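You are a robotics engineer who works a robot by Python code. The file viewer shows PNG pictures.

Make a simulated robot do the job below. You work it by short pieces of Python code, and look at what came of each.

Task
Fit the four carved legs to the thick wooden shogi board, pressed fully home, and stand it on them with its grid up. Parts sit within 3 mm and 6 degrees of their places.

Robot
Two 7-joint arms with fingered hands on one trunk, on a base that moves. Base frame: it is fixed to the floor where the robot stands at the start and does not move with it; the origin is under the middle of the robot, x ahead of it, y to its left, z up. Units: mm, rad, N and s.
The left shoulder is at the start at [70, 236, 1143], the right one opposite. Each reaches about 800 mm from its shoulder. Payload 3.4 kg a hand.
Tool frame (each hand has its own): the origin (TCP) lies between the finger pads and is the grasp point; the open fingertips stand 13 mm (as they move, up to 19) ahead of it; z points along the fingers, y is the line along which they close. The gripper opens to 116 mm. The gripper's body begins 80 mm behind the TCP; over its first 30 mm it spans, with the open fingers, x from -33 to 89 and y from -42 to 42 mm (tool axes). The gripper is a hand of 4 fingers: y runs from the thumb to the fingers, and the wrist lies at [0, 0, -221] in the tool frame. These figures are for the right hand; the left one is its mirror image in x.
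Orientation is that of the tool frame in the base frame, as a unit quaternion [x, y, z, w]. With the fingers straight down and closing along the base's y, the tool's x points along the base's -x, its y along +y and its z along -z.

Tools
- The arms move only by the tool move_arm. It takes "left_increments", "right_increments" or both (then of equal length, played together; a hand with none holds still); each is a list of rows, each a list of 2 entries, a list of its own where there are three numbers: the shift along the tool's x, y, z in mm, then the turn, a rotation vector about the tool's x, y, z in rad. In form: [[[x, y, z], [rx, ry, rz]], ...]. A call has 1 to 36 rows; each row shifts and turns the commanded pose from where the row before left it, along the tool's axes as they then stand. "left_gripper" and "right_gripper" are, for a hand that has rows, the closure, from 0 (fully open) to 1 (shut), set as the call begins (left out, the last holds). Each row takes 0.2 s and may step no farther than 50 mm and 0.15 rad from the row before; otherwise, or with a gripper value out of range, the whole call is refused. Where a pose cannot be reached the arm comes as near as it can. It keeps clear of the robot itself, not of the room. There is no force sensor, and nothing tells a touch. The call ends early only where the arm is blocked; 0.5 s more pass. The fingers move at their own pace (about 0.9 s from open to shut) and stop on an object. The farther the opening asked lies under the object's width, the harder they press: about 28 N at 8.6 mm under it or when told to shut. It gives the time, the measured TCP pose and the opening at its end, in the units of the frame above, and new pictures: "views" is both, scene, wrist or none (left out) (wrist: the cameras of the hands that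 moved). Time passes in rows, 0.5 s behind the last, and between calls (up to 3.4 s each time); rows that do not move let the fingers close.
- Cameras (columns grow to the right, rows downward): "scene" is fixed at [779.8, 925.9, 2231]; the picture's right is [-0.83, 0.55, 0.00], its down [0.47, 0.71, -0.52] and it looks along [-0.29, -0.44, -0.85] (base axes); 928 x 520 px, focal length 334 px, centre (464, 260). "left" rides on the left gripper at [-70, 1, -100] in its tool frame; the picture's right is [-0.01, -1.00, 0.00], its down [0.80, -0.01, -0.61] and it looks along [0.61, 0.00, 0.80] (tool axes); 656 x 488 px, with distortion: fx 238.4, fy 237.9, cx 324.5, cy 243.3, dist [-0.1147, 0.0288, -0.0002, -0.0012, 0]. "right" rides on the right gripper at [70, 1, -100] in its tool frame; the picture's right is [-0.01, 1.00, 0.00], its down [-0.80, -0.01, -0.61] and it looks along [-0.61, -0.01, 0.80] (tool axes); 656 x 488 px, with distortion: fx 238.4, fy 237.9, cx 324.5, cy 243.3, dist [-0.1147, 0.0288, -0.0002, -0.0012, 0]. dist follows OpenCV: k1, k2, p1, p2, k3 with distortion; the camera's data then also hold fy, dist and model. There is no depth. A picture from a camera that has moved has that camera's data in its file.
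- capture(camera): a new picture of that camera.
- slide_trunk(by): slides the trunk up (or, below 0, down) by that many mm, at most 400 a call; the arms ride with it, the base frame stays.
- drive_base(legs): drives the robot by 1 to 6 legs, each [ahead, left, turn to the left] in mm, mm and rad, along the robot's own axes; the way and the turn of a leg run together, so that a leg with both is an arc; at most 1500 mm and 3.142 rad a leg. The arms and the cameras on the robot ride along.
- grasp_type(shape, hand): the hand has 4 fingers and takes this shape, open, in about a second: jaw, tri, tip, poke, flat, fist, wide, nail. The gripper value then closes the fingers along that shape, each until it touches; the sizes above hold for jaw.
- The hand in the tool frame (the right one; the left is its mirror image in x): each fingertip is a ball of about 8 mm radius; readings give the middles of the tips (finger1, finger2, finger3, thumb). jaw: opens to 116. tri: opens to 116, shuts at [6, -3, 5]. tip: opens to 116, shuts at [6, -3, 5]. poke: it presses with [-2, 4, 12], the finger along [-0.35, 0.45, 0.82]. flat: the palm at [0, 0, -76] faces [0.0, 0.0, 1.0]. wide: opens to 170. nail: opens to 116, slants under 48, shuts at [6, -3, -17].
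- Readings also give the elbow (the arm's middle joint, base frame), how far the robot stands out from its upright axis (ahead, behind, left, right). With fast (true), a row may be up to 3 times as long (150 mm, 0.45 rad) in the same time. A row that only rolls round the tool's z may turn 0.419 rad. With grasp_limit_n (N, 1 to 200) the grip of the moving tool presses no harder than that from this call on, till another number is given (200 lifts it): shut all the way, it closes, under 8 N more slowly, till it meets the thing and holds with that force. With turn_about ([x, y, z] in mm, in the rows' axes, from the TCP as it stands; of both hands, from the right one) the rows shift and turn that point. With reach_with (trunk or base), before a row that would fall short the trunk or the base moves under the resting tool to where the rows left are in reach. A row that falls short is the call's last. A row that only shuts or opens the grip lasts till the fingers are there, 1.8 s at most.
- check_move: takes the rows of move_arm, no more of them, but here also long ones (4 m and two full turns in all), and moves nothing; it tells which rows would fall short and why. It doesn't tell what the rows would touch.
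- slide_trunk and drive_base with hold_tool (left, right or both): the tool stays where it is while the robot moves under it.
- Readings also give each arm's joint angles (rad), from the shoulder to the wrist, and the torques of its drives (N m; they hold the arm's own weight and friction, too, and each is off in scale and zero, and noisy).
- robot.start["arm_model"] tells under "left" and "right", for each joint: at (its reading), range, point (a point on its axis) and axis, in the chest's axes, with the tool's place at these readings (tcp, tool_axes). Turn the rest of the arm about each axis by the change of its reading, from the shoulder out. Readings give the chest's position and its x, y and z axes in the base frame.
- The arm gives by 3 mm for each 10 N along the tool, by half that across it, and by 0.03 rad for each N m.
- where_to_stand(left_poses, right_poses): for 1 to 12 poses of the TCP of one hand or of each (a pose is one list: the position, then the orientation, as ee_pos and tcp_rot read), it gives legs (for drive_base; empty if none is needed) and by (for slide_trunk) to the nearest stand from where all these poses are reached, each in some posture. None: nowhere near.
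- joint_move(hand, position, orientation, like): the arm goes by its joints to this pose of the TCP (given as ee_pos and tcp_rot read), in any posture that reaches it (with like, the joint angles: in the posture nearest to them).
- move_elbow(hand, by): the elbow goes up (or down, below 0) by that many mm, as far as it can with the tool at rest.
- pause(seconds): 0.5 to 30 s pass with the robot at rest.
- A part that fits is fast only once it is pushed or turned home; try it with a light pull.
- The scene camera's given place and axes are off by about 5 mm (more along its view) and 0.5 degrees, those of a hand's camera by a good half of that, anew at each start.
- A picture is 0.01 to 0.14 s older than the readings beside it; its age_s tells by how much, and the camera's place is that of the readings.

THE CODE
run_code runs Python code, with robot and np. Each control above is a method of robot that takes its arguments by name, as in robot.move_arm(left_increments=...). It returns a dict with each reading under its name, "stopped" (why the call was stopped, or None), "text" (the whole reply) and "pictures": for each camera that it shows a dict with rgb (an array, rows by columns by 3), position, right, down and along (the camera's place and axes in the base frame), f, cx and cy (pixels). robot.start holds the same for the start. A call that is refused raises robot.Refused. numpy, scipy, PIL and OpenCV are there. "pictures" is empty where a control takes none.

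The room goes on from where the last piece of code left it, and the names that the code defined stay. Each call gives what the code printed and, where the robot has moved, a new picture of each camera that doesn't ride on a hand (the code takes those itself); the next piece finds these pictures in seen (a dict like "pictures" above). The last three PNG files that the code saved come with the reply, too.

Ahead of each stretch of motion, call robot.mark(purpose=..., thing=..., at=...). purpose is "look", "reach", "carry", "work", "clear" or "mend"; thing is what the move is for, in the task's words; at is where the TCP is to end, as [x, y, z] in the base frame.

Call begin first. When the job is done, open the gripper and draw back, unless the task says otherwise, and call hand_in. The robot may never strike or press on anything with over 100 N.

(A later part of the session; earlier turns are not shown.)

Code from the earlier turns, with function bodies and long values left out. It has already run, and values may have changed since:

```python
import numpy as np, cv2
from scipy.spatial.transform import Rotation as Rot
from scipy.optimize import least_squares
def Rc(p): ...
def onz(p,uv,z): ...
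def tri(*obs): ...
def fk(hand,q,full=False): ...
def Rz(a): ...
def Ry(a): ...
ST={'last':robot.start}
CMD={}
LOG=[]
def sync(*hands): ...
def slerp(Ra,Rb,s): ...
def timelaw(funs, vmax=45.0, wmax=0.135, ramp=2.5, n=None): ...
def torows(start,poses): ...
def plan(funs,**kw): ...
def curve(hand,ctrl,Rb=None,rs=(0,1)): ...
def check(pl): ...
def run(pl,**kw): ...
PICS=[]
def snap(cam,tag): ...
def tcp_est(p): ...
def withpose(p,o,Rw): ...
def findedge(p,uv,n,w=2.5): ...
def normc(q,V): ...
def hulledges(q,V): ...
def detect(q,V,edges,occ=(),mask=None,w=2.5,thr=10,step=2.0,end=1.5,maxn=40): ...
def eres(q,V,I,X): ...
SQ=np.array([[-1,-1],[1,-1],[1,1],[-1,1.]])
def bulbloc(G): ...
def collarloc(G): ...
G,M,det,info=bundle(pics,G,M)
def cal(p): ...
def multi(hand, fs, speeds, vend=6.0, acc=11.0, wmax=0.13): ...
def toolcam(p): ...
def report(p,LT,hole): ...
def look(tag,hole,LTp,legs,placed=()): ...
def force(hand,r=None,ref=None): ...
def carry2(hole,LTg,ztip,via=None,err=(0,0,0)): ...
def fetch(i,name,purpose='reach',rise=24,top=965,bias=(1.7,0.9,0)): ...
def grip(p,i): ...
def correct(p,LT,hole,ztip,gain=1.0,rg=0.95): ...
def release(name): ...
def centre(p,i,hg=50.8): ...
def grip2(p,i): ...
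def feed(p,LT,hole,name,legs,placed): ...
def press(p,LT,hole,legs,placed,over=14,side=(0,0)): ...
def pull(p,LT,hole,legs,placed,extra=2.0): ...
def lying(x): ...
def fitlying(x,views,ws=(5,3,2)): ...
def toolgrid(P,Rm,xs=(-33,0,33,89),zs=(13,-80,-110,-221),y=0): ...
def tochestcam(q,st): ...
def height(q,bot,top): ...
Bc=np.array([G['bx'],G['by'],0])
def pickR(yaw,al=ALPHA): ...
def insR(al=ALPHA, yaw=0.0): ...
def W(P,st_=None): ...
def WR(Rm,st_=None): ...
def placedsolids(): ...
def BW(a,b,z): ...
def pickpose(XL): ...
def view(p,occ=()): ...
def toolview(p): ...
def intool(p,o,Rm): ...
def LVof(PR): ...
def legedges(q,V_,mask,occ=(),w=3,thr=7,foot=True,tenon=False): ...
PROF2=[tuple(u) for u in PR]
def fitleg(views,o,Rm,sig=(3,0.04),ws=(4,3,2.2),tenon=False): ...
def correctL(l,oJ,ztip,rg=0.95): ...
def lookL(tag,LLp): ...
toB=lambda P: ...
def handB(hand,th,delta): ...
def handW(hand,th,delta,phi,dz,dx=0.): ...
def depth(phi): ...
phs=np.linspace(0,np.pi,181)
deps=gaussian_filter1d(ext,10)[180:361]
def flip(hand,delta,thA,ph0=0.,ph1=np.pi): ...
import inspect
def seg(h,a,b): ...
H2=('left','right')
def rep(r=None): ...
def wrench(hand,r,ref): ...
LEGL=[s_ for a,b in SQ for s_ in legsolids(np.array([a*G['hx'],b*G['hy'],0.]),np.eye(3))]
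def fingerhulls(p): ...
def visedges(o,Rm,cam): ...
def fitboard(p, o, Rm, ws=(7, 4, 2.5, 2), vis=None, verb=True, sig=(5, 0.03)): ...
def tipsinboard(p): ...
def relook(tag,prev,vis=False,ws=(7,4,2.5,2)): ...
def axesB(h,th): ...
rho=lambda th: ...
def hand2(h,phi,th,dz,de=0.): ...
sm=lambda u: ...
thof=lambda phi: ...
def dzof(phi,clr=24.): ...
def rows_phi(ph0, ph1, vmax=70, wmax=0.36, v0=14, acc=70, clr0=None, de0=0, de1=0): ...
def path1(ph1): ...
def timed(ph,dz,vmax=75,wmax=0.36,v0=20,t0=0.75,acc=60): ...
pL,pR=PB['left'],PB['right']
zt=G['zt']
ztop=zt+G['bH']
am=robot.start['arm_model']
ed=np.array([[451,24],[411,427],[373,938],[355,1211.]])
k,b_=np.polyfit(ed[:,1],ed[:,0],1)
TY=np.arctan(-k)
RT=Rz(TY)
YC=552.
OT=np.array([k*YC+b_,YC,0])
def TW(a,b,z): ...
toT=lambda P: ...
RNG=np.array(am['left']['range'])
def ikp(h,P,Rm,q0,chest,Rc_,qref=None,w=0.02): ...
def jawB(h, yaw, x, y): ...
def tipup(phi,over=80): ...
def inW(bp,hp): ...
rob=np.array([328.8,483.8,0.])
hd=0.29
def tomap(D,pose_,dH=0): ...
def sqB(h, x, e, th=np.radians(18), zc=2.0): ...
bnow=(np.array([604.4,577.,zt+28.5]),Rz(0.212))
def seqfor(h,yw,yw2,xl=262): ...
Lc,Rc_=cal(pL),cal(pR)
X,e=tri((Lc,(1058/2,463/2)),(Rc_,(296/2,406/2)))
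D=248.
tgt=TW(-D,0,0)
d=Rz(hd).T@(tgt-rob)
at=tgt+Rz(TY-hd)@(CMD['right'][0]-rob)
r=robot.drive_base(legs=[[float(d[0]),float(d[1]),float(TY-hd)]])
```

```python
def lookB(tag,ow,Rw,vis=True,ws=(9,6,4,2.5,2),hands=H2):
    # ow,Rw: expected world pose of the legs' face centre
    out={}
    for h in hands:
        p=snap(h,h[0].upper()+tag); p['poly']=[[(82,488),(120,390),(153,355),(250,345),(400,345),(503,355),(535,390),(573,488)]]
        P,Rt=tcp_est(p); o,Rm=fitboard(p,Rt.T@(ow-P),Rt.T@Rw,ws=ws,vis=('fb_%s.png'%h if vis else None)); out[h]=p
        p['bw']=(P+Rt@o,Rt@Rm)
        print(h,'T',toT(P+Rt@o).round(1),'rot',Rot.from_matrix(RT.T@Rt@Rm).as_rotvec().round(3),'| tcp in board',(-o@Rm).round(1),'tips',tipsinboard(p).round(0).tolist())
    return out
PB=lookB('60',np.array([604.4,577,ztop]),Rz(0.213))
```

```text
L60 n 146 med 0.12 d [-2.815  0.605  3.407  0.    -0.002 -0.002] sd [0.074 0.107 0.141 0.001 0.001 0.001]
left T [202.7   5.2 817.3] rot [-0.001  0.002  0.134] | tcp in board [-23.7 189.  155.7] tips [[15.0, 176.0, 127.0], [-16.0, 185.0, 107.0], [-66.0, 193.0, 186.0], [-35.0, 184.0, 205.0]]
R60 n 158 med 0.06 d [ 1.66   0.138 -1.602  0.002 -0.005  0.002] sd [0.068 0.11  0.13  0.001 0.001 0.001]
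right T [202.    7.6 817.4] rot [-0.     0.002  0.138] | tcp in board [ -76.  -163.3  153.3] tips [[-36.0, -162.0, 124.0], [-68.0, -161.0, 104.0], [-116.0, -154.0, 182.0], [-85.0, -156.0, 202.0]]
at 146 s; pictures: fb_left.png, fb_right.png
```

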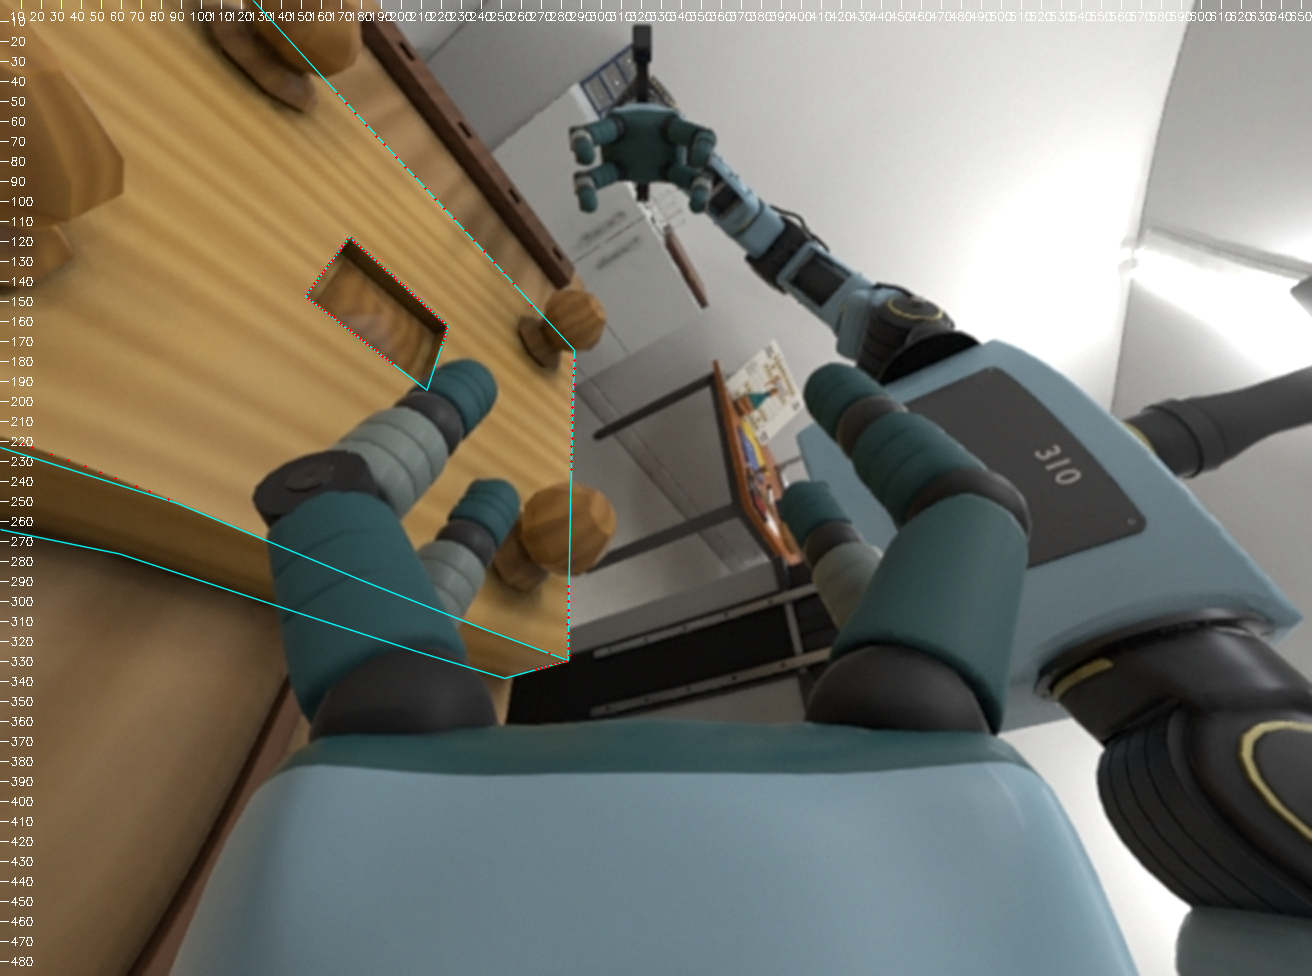

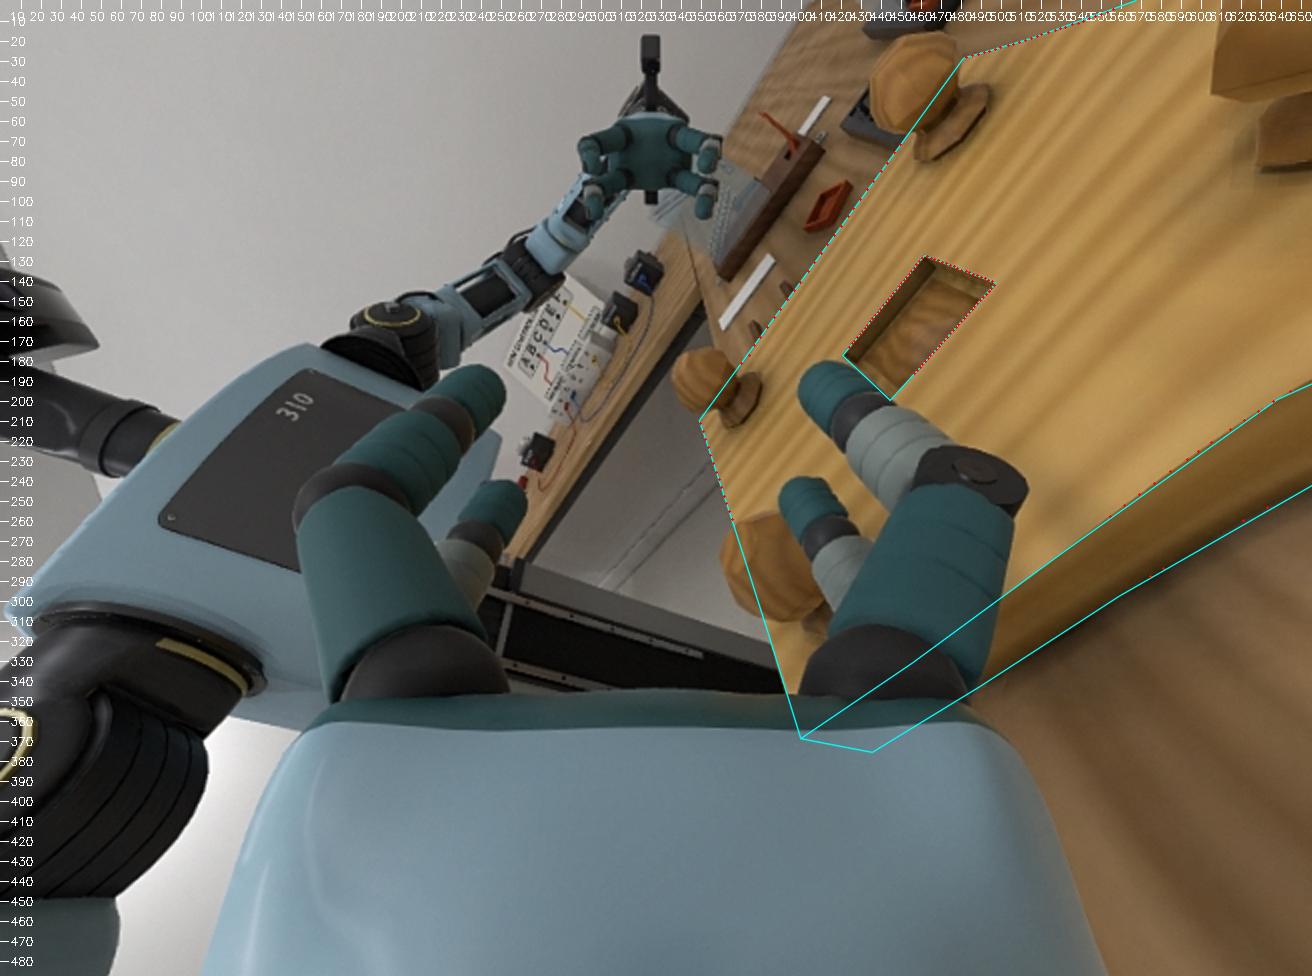

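```python
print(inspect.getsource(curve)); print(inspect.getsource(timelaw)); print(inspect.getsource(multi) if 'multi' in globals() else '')
bnow=(TW(202.3,6.4,zt+28.5),RT@Rz(0.136)); XS=-70.
def Bp(b,x,y,z): return b[0]+b[1]@[x,y,z]
fs={}
for h in H2:
    s=1 if h=='left' else -1
    Pe,Re=inW(bnow,sqB(h,XS,-12))
    fs[h]=curve(h,[Bp(bnow,XS+(20 if s>0 else 0),s*215,160),Bp(bnow,XS,s*215,50),Pe+[0,0,1]],Re,rs=(0,0.8))
pl=plan(fs,vmax=30)
for h in H2: print(np.array([bnow[1].T@(p-bnow[0]) for p,_ in pl[h]]).round().T)
c=check(pl)
if 'every row is in reach' in c['text']:
    robot.mark(purpose='reach',thing='shogi board (its sides, to pull it to the table edge)',at=[float(v) for v in pl['right'][-1][0]])
    r=run(pl); refF=r
    PB=lookB('61',bnow[0]+[0,0,28.5],bnow[1])
```

```text
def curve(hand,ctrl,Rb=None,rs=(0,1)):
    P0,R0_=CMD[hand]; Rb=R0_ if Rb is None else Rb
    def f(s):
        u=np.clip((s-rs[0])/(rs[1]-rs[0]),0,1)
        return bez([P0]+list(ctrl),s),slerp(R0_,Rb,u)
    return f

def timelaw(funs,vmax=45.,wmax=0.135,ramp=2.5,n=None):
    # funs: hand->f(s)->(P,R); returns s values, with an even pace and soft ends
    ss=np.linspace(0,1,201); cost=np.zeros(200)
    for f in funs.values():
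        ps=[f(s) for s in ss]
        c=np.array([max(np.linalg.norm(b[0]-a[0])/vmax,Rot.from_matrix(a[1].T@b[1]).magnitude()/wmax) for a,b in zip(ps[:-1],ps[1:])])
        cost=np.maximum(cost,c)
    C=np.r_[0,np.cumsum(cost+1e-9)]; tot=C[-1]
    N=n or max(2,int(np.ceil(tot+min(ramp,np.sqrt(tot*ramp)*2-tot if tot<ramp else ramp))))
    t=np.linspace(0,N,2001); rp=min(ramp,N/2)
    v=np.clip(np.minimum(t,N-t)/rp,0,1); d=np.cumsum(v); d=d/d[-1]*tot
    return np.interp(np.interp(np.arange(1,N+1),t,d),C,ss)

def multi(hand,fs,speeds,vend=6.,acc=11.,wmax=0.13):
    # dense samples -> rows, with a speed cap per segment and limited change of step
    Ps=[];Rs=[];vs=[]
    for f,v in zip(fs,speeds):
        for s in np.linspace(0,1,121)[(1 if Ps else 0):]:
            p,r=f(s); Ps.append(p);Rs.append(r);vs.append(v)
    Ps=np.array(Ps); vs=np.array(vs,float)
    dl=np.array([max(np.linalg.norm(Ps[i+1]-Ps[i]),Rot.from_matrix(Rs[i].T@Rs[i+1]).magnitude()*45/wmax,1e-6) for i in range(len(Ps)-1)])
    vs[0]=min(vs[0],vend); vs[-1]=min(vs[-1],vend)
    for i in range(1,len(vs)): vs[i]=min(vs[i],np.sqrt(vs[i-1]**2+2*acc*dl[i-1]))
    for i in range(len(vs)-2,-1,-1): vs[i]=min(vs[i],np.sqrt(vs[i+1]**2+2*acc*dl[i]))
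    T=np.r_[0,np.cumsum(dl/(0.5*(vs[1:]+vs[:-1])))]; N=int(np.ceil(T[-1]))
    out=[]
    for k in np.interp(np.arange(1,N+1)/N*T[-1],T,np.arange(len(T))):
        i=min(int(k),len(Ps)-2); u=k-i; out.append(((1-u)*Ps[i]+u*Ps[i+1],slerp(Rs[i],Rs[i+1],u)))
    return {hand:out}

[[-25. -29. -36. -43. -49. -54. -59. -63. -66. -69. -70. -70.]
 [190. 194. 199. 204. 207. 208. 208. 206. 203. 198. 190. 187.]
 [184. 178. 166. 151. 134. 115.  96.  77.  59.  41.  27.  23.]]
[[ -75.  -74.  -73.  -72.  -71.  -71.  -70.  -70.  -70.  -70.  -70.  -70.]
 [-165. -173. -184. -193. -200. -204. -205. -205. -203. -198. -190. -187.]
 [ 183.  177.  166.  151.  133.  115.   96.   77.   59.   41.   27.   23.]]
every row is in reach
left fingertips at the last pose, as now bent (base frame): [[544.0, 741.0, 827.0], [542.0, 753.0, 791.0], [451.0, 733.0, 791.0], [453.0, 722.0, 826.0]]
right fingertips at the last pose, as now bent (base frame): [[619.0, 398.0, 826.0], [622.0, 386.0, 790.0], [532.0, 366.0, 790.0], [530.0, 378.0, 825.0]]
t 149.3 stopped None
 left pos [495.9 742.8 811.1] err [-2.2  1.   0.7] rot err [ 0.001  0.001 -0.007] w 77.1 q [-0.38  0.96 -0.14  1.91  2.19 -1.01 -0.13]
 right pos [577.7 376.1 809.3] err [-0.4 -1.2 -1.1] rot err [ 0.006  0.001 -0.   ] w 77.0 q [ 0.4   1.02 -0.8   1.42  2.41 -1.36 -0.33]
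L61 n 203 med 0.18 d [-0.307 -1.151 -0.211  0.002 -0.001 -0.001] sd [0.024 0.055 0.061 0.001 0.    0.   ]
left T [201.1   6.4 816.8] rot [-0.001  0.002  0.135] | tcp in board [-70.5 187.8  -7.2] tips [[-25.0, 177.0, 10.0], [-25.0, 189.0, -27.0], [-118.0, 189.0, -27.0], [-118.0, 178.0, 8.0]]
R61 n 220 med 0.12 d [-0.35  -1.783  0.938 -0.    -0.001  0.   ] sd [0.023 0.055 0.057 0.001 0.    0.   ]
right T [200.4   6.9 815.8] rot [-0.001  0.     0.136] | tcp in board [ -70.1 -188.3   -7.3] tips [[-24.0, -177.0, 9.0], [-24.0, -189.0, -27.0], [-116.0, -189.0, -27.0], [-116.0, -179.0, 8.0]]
at 149 s; pictures: scene, fb_left.png, fb_right.png
```

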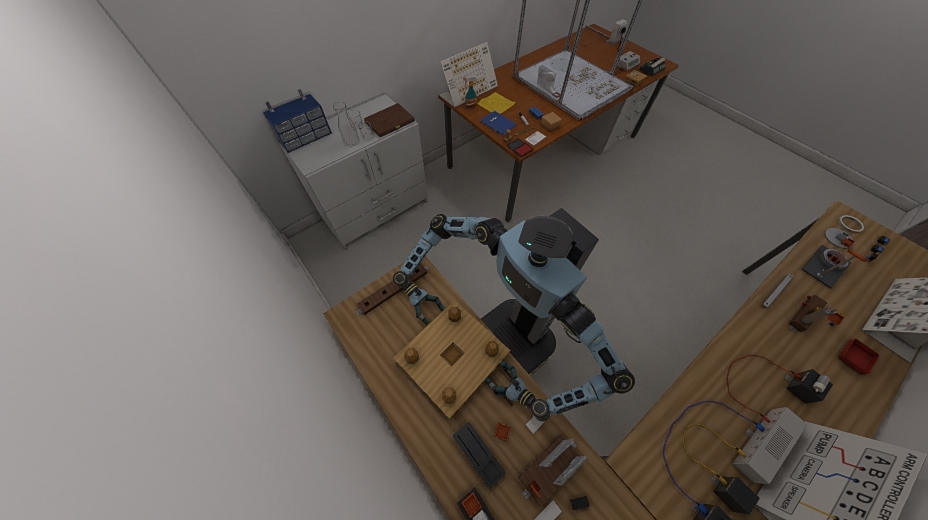

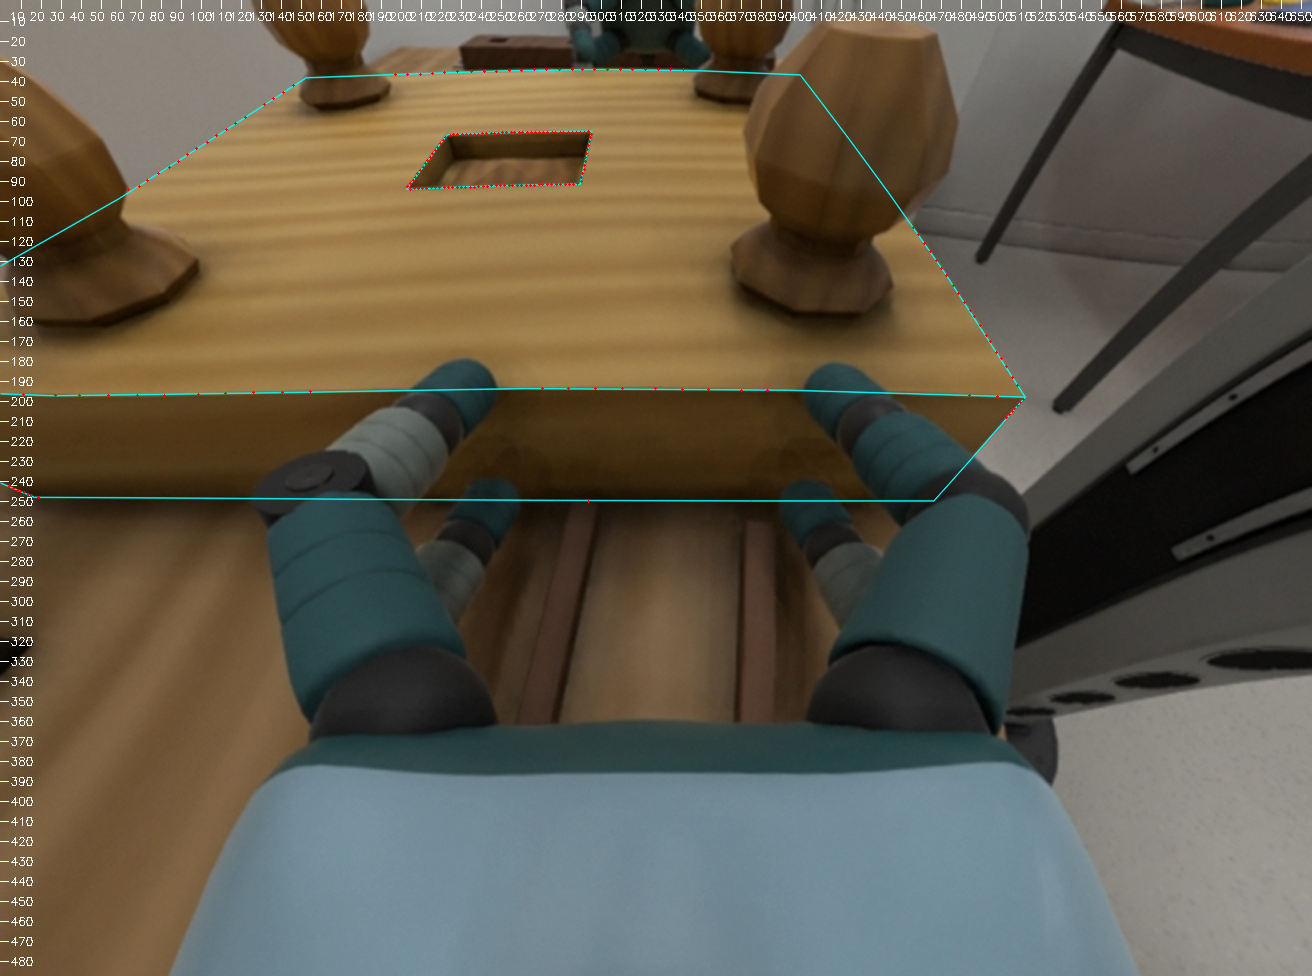

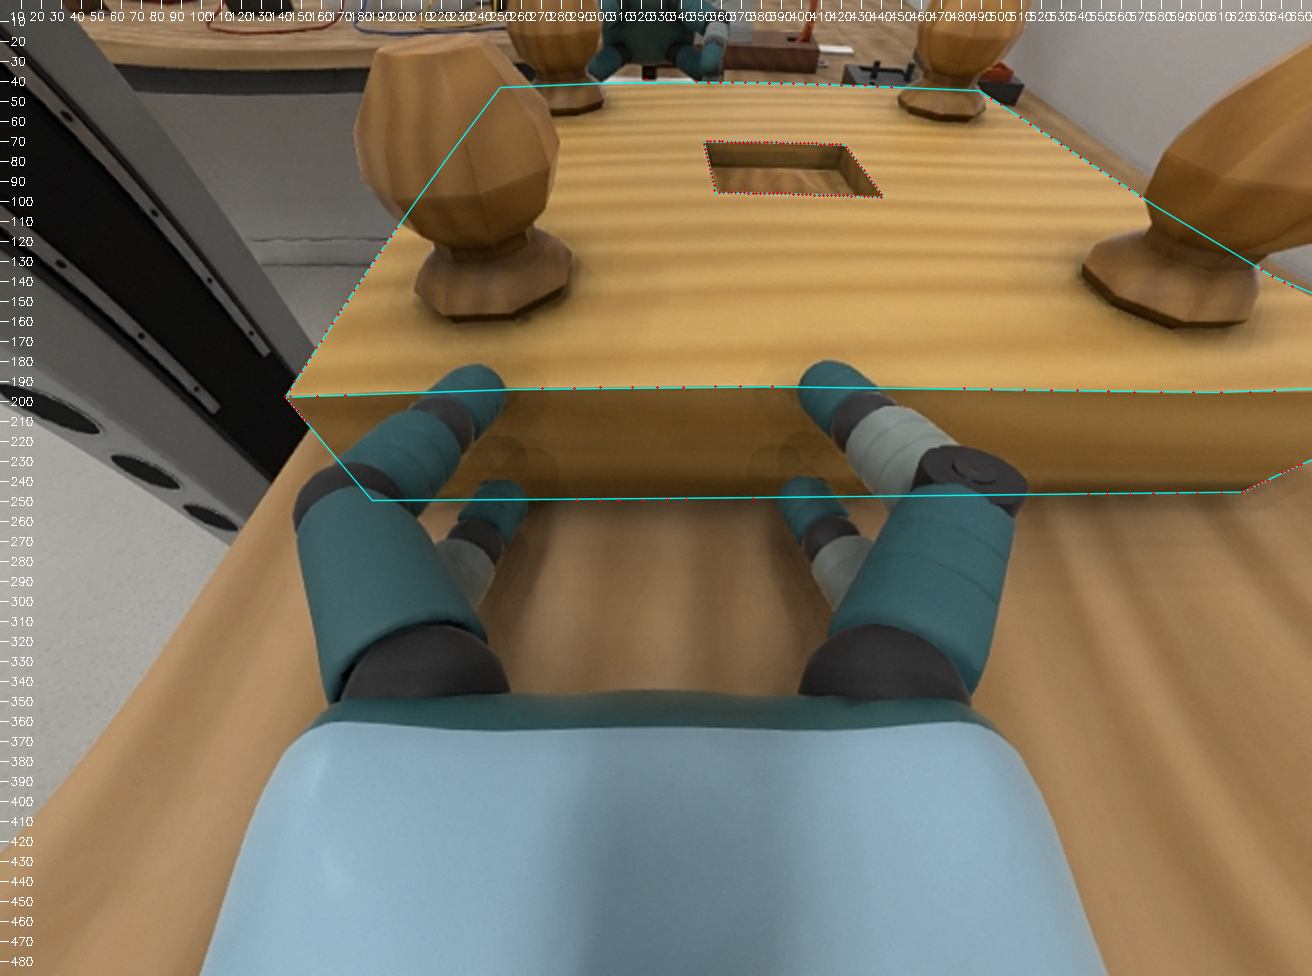

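```python
def boardcam(p):
    # the camera expressed in the board frame
    q=toolcam(p); o,Rm=p['bt']; qq=withpose(p,Rm.T@(q['position']-o),Rm.T@Rc(q).T); qq['src']=p; return qq
def legfit(pics,verb=True):
    out={}
    for k,(a,b) in enumerate(SQ):
        o=np.array([a*G['hx'],b*G['hy'],0.]); V0=bulbloc(G); C0_=collarloc(G); d=np.zeros(3)
        for w in (3,2):
            obs=[]
            for p in pics:
                q=boardcam(p); V=o+d+V0
                if normc(q,V)[1].min()<10: continue
                oo,Rm=p['bt']; occ=[(f-oo)@Rm for f in fingerhulls(p)]+[o+d+C0_]+[LEGL[2*j] for j in range(4) if j!=k]+p.get('occ',[])
                I,X,m=detect(q,V,hulledges(q,V),occ=occ,mask=p['mask'],w=w,thr=8,end=0.8)
                if len(I): obs.append((q,I,X))
            if not obs: break
            f=lambda d:np.r_[np.concatenate([(lambda e:np.sign(e)*np.sqrt(np.log1p(e**2)))(eres(q,o+d+V0,I,X)/0.4) for q,I,X in obs]),d/[2,2,5]]
            s=least_squares(f,d); d=s.x
        if obs:
            out[(a,b)]=d
            if verb: print('leg',(int(a),int(b)),'offset',d.round(2),'sd',np.sqrt(np.diag(np.linalg.inv(s.jac.T@s.jac))).round(2),[len(I) for _,I,_ in obs])
    return out
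print('now'); legfit([PB['left'],PB['right']])
print('before the fall'); legfit([p for p in PICS if p['tag'] in('L58','R58')])
bnow=(TW(200.8,6.6,zt+28.5),RT@Rz(0.1355))
def worldcam(p,b):
    q=boardcam(p); o=b[0]+b[1]@[0,0,28.5]; return withpose(p,o+b[1]@q['position'],b[1]@Rc(q).T)
Rw_=worldcam(PB['right'],bnow); Lw_=worldcam(PB['left'],bnow)
uv=np.array([(150,223),(140,237),(100,291.5),(60,344),(20,396.)]); n=np.tile([0.8,0.6],(len(uv),1)); m,g=findedge(PB['right'],uv,n,5)
print('table edge',[toT(onz(Rw_,u,zt)).round(1).tolist() for u in m],g.round())
for u in ((285,252),(298,252),(373,261),(386,261)): print('strip',toT(onz(Lw_,u,zt+8)).round(1))
```

```text
now
leg (-1, -1) offset [ 0.83 -1.65  0.12] sd [0.06 0.15 0.05] [24, 129]
leg (1, -1) offset [ 0.04 -0.14 -0.6 ] sd [0.08 0.08 0.07] [31, 51]
leg (1, 1) offset [ 0.19  0.81 -1.95] sd [0.08 0.08 0.13] [48, 35]
leg (-1, 1) offset [ 0.11  0.67 -0.47] sd [0.06 0.12 0.04] [118, 32]
before the fall
leg (-1, -1) offset [ 0.33 -0.46 -0.22] sd [0.07 0.08 0.04] [34, 136]
leg (1, -1) offset [-0.   -0.36 -0.43] sd [0.07 0.07 0.04] [32, 129]
leg (1, 1) offset [-0.16  0.37 -0.51] sd [0.06 0.07 0.05] [121, 34]
leg (-1, 1) offset [-0.13  0.36 -0.45] sd [0.07 0.08 0.03] [133, 32]
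table edge [[-6.9, -159.7, 759.4], [-6.7, -175.7, 759.4], [-6.2, -228.4, 759.4], [-5.9, -267.3, 759.4], [-5.7, -294.3, 759.4]] [100. 105.  19.   0.  15.]
strip [134.2 172.8 767.4]
strip [125.2 171.6 767.4]
strip [ 72.8 171.7 767.4]
strip [ 63.8 170.5 767.4]
at 149 s; pictures: none, as the robot has not moved
```

```python
def bdrag(u): return TW(200.8+(96-200.8)*u,6.6-13*sm(0.15+2.0*u)*(u>0)*min(1,u*12),zt+28.5),RT@Rz(0.1355+(0.003-0.1355)*u)
N=19; t=np.linspace(0,N,400); v=np.clip(np.minimum(t+0.5,N-t+0.3)/2,0,1); us=np.interp(np.arange(1,N+1),t,np.cumsum(v)/v.sum())
st=[(0,-7,0),(0,-1,0),(0,4.5,0),(0,9,1),(0,12,2.5)]+[(u,12,3) for u in us]+[(1,10,1),(1,3,0),(1,-8,1),(1,-16,2)]
def dpose(h,u,e,dz):
    P,Rm=inW(bdrag(u),sqB(h,XS,e)); return P+[0,0,dz],Rm
pl={h:[dpose(h,*a) for a in st] for h in H2}
print(np.array([toT(bdrag(u)[0])[:2] for u in us]).round(1).T)
c=check(pl)
if 'every row is in reach' in c['text']:
    robot.mark(purpose='work',thing='shogi board (slide its near end over the table edge)',at=[float(v) for v in pl['right'][-1][0]])
    r=run(pl)
    if r['stopped']: sync()
    b=bdrag(1); PB=lookB('62',b[0]+[0,0,28.5],b[1],ws=(14,9,6,4,2.5,2))
```

```text
[[197.7 192.1 186.2 180.3 174.4 168.5 162.6 156.6 150.7 144.8 138.9 133.  127.1 121.2 115.3 109.3 103.4  98.3  96. ]
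 [  6.1   3.6   1.5  -0.7  -2.8  -4.6  -5.9  -6.4  -6.4  -6.4  -6.4  -6.4  -6.4  -6.4  -6.4  -6.4  -6.4  -6.4  -6.4]]
every row is in reach
left fingertips at the last pose, as now bent (base frame): [[462.0, 731.0, 828.0], [461.0, 742.0, 792.0], [368.0, 735.0, 792.0], [369.0, 723.0, 827.0]]
right fingertips at the last pose, as now bent (base frame): [[491.0, 372.0, 827.0], [492.0, 360.0, 791.0], [401.0, 353.0, 791.0], [400.0, 364.0, 826.0]]
t 155.4 stopped None
 left pos [415.6 738.1 812.1] err [-0.4  0.7  0.7] rot err [ 0.004  0.003 -0.003] w 76.7 q [-0.71  1.05  0.02  2.05  2.24 -1.05 -0.28]
 right pos [447.2 358.4 811.8] err [-0.4  0.8  0.4] rot err [ 0.002 -0.001  0.003] w 76.4 q [-0.12  1.54 -0.79  1.93  2.87 -0.97 -0.78]
L62 n 197 med 0.16 d [-0.09  12.893 -0.364 -0.012 -0.    -0.005] sd [0.027 0.06  0.09  0.001 0.    0.   ]
left T [108.9  -6.1 816.6] rot [-0.     0.001  0.016] | tcp in board [-80.7 192.2  -5.3] tips [[-33.0, 181.0, 11.0], [-35.0, 193.0, -25.0], [-126.0, 194.0, -25.0], [-128.0, 183.0, 10.0]]
R62 n 215 med 0.11 d [ 0.775 13.256  0.536  0.014 -0.001 -0.004] sd [0.023 0.054 0.07  0.001 0.    0.   ]
right T [109.2  -5.6 817. ] rot [-0.001  0.     0.017] | tcp in board [ -86.9 -189.7   -6.7] tips [[-41.0, -179.0, 10.0], [-42.0, -191.0, -27.0], [-133.0, -190.0, -27.0], [-133.0, -180.0, 9.0]]
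at 155 s; pictures: scene, fb_left.png, fb_right.png
```

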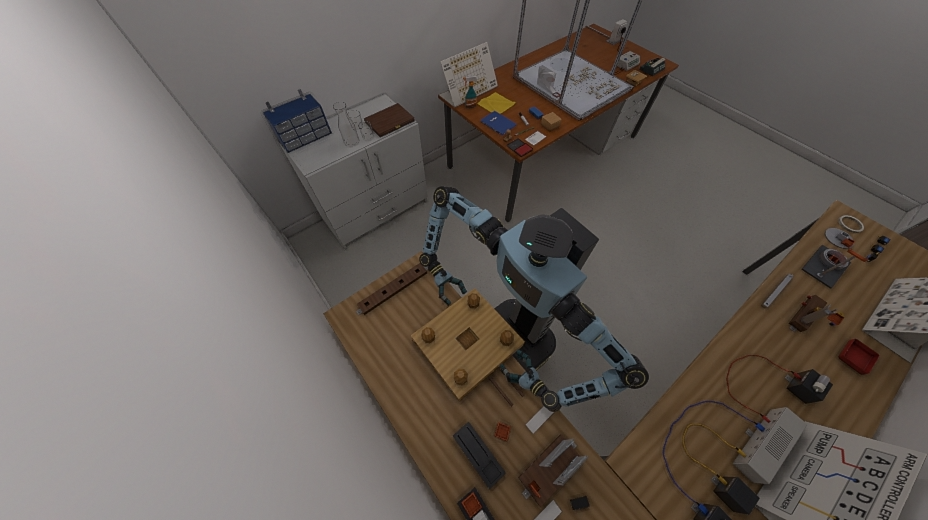

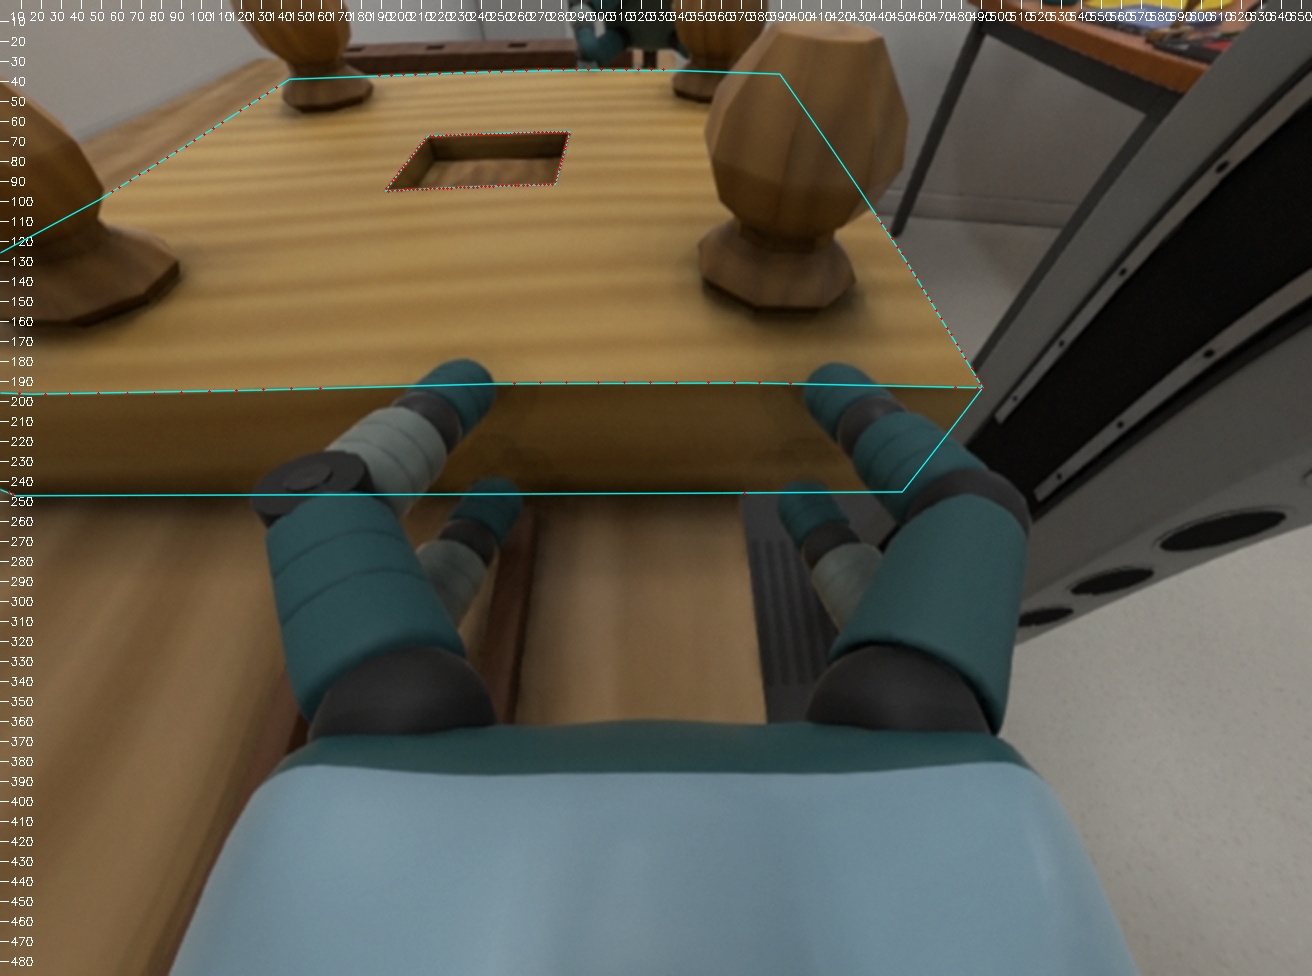

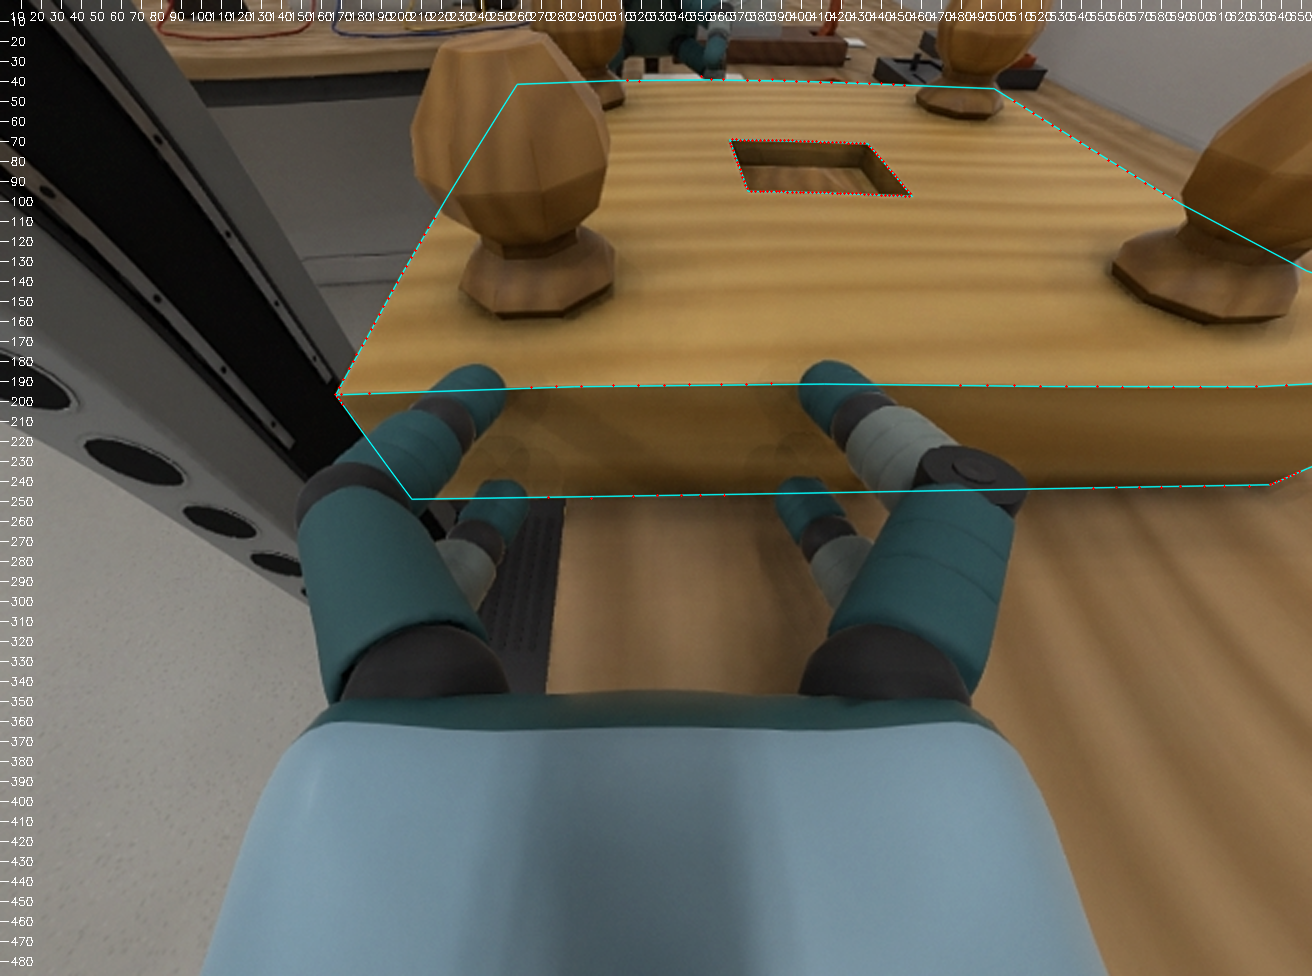

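```python
bnow=(TW(109.0,-5.8,zt+28.5),RT@Rz(0.0165))
Rw_=worldcam(PB['right'],bnow); Lw_=worldcam(PB['left'],bnow)
toBn=lambda P:bnow[1].T@(np.array(P)-bnow[0])
for p,w_,uv in ((PB['right'],Rw_,[(281.5,255),(279,285),(276.5,315),(274.5,340)]),(PB['left'],Lw_,[(371,255),(375,285),(379,315),(382,345)])):
    uv=np.array(uv,float); m,g=findedge(p,uv,np.tile([1.,0],(len(uv),1)),4)
    print([ (toT(onz(w_,u,zt))[:2].round(1).tolist(),toBn(onz(w_,u,zt))[0].round(1)) for u in m])
def handspheres(h,t=46.):
    s=-1 if h=='left' else 1; S=[]
    for x in (-19,19):
        for sg in (-1,1):
            S+=[(x,sg*t,4.7,9.4),(x,sg*(t+3),-8,9),(x,sg*(t+7),-20,11),(x,sg*(t+12),-34,12),(x,sg*(t+14),-46,14),(x,sg*(t/2+22),-66,14),(x,sg*30,-86,15)]
            S+=[(x,sg*28,-110,15)]
    S+=[(s*70,0,-100,20),(-s*42,0,-130,15),(-s*42,0,-170,15),(0,0,-150,40),(0,0,-221,48)]
    return np.array(S,float)
def boxd(P,lo,hi): 
    d=np.maximum(np.maximum(np.array(lo)-P,P-np.array(hi)),0); return np.linalg.norm(d,axis=1)
def legd(Pb):
    # distance from points (slab-centre frame) to the four legs
    out=np.full(len(Pb),1e3); hs=np.linspace(0,69.6,36); rr=np.interp(hs,[a for a,b in PROF2 if a>=0],[b for a,b in PROF2 if a>=0])/0.924
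    for a,b in SQ:
        rad=np.hypot(Pb[:,0]-a*G['hx'],Pb[:,1]-b*G['hy']); 
        out=np.minimum(out,np.hypot(np.maximum(rad[:,None]-rr,0),Pb[:,2:3]-28.5-hs).min(1))
    return out
def clear(h,pose_,b,t=46.):
    S=handspheres(h,t); W=pose_[0]+S[:,:3]@pose_[1].T; T_=(W-OT)@RT; B_=(W-b[0])@b[1]; r_=S[:,3]
    return np.array([(boxd(T_,(-7,-520,zt-40),(545,2000,zt))-r_).min(),(boxd(B_,(-182,-166.7,-28.5),(182,166.7,28.5))-r_).min(),(legd(B_)-r_).min(),
      min((boxd(T_,(60,170,zt),(136,312,zt+8))-r_).min(),(boxd(T_,(300,245,zt),(388,470,zt+18))-r_).min(),(boxd(T_,(200,330,zt),(270,410,zt+14))-r_).min(),(boxd(T_,(60,-455,zt),(470,-385,zt+24))-r_).min(),(boxd(T_,(40,470,zt),(300,700,zt+155))-r_).min())])
print(PROF2)
YW=0.25; GX,GY=-153.,145.5
def cornerB(h,back=0.): return jawB(h,YW,GX-back*np.sin(YW),GY+back*np.cos(YW))
fs={}
for h in H2:
    s=1 if h=='left' else -1
    Pe,Re=inW(bnow,cornerB(h,44)); b0=toBn(CMD[h][0])
    fs[h]=curve(h,[Bp(bnow,b0[0]-45,s*208,34),Bp(bnow,-175,s*212,34),Bp(bnow,-172,s*205,8),Pe],Re,rs=(0.08,0.97))
pl=plan(fs,vmax=25)
for h in H2:
    print(np.array([toBn(p) for p,_ in pl[h]]).round().T); print(np.array([clear(h,p,bnow) for p in pl[h]]).round().T)
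    print('in',np.array([clear(h,inW(bnow,cornerB(h,bk)),bnow) for bk in (30,15,0)]).round(1).tolist(),'shut',clear(h,inW(bnow,cornerB(h,0)),bnow,36.5).round(1))
full={h:pl[h][3::4]+[pl[h][-1],inW(bnow,cornerB(h))] for h in H2}
c=check(pl)
```

```text
[([-8.7, -180.8], np.float64(-120.6)), ([-8.0, -205.6], np.float64(-120.3)), ([-7.9, -227.1], np.float64(-120.5)), ([-7.8, -243.1], np.float64(-120.7))]
[([-10.0, 167.1], np.float64(-116.2)), ([-10.3, 191.4], np.float64(-116.1)), ([-10.2, 212.6], np.float64(-115.6)), ([-10.4, 231.4], np.float64(-115.5))]
[(np.float64(-0.50180779104982), np.float64(22.826012336824327)), (np.float64(5.773824756984908), np.float64(26.777068256288466)), (np.float64(15.0), np.float64(15.0)), (np.float64(20.0), np.float64(14.0)), (np.float64(28.493395734864066), np.float64(23.032328901509718)), (np.float64(41.949568163684134), np.float64(27.71381947507879)), (np.float64(53.595625697016295), np.float64(25.15531768673477)), (np.float64(64.35217472392246), np.float64(17.499200779659677)), (np.float64(70.24045706285138), np.float64(12.951030691436607))]
[[ -85.  -97. -110. -122. -134. -144. -152. -159. -164. -167. -168. -168. -167. -166. -165.]
 [ 193.  197.  200.  203.  205.  206.  207.  207.  206.  204.  202.  200.  197.  195.  193.]
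 [  25.   27.   28.   29.   29.   28.   26.   23.   19.   15.   11.    7.    3.    1.    0.]]
[[ 24.  27.  35.  42.  45.  48.  50.  51.  51.  49.  44.  37.  30.  25.  23.]
 [ 10.  15.  16.  18.  20.  23.  26.  28.  28.  26.  23.  18.  16.  15.  15.]
 [ 36.  41.  49.  54.  49.  47.  47.  48.  49.  52.  54.  54.  51.  50.  48.]
 [ 16.  20.  30.  42.  54.  65.  75.  83.  91.  97. 102. 105.  98.  93.  92.]]
in [[19.6, 8.4, 34.4, 88.1], [15.6, 8.1, 20.2, 85.2], [11.7, 8.1, 7.5, 84.6]] shut [11.7 -1.4  3.1 83.3]
[[ -90. -102. -114. -126. -137. -146. -154. -160. -164. -167. -168. -168. -167. -166. -165.]
 [-192. -196. -200. -203. -205. -206. -207. -206. -206. -204. -202. -200. -197. -195. -193.]
 [  25.   27.   28.   29.   29.   28.   26.   23.   19.   15.   11.    7.    3.    1.    0.]]
[[ 24.  27.  35.  42.  43.  44.  45.  46.  45.  43.  37.  31.  23.  19.  17.]
 [ 10.  14.  15.  16.  19.  23.  26.  28.  28.  26.  23.  18.  16.  15.  15.]
 [ 34.  41.  49.  53.  49.  47.  47.  48.  50.  52.  54.  54.  52.  50.  48.]
 [ 42.  51.  62.  72.  80.  86.  91.  95.  98.  99. 100.  99.  99.  98.  97.]]
in [[13.6, 8.4, 34.4, 95.5], [10.2, 8.1, 20.2, 96.0], [6.7, 8.1, 7.5, 98.6]] shut [ 6.7 -1.4  3.1 98.6]
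every row is in reach
left fingertips at the last pose, as now bent (base frame): [[314.0, 720.0, 835.0], [350.0, 733.0, 834.0], [350.0, 733.0, 742.0], [315.0, 720.0, 741.0]]
right fingertips at the last pose, as now bent (base frame): [[350.0, 356.0, 833.0], [387.0, 350.0, 832.0], [388.0, 350.0, 741.0], [351.0, 356.0, 741.0]]
at 155 s; pictures: scene
```

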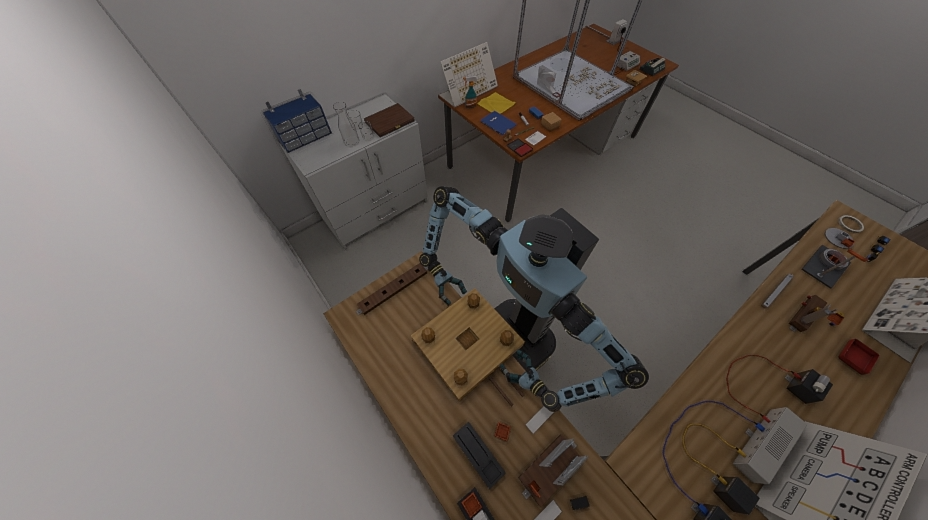

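```python
robot.mark(purpose='reach',thing='shogi board (its overhanging corners)',at=[float(v) for v in pl['right'][-1][0]])
r=run(pl); refF=r
if r['stopped']: sync()
PB=lookB('63',bnow[0]+[0,0,28.5],bnow[1])
for h in H2: print(h,'cmd in board',(toBn(CMD[h][0])-[0,0,28.5]).round(1),r[h+'_elbow'],'rot true-cmd',Rot.from_matrix(PB[h]['bt'][1].T@(bnow[1].T@CMD[h][1]).T).as_rotvec().round(3))
```

```text
t 160.1 stopped None
 left pos [332.3 732.2 788. ] err [0.7 1.4 0.1] rot err [0.003 0.    0.003] w 76.8 q [-0.93  0.23  0.32  1.91  2.04 -1.54 -2.08]
 right pos [369.8 347.7 788.5] err [1.  0.5 0.6] rot err [-0.002 -0.003  0.006] w 76.6 q [-0.84  0.35  0.38  1.77  2.11 -1.66 -2.06]
L63 n 192 med 0.12 d [ 0.694  1.036 -0.293 -0.001  0.001  0.001] sd [0.052 0.128 0.136 0.001 0.    0.001]
left T [109.6  -5.3 817.5] rot [-0.001 -0.001  0.018] | tcp in board [-164.5  194.1  -29.1] tips [[-181.0, 184.0, 18.0], [-145.0, 194.0, 17.0], [-145.0, 194.0, -75.0], [-181.0, 185.0, -77.0]]
R63 n 202 med 0.13 d [-0.275 -0.368 -1.261  0.002 -0.002  0.003] sd [0.06  0.11  0.133 0.001 0.    0.   ]
right T [109.   -7.1 816.1] rot [-0.001  0.003  0.014] | tcp in board [-164.5 -191.5  -30.1] tips [[-182.0, -182.0, 15.0], [-145.0, -191.0, 16.0], [-144.0, -192.0, -76.0], [-180.0, -183.0, -77.0]]
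left cmd in board [-165.   192.7  -28.5] [20.1, 853.5, 961.5] rot true-cmd [0.005 0.002 0.002]
right cmd in board [-165.  -192.7  -28.5] [91.8, 207.1, 949.4] rot true-cmd [-0.    -0.007  0.008]
at 160 s; pictures: scene, fb_left.png, fb_right.png
```

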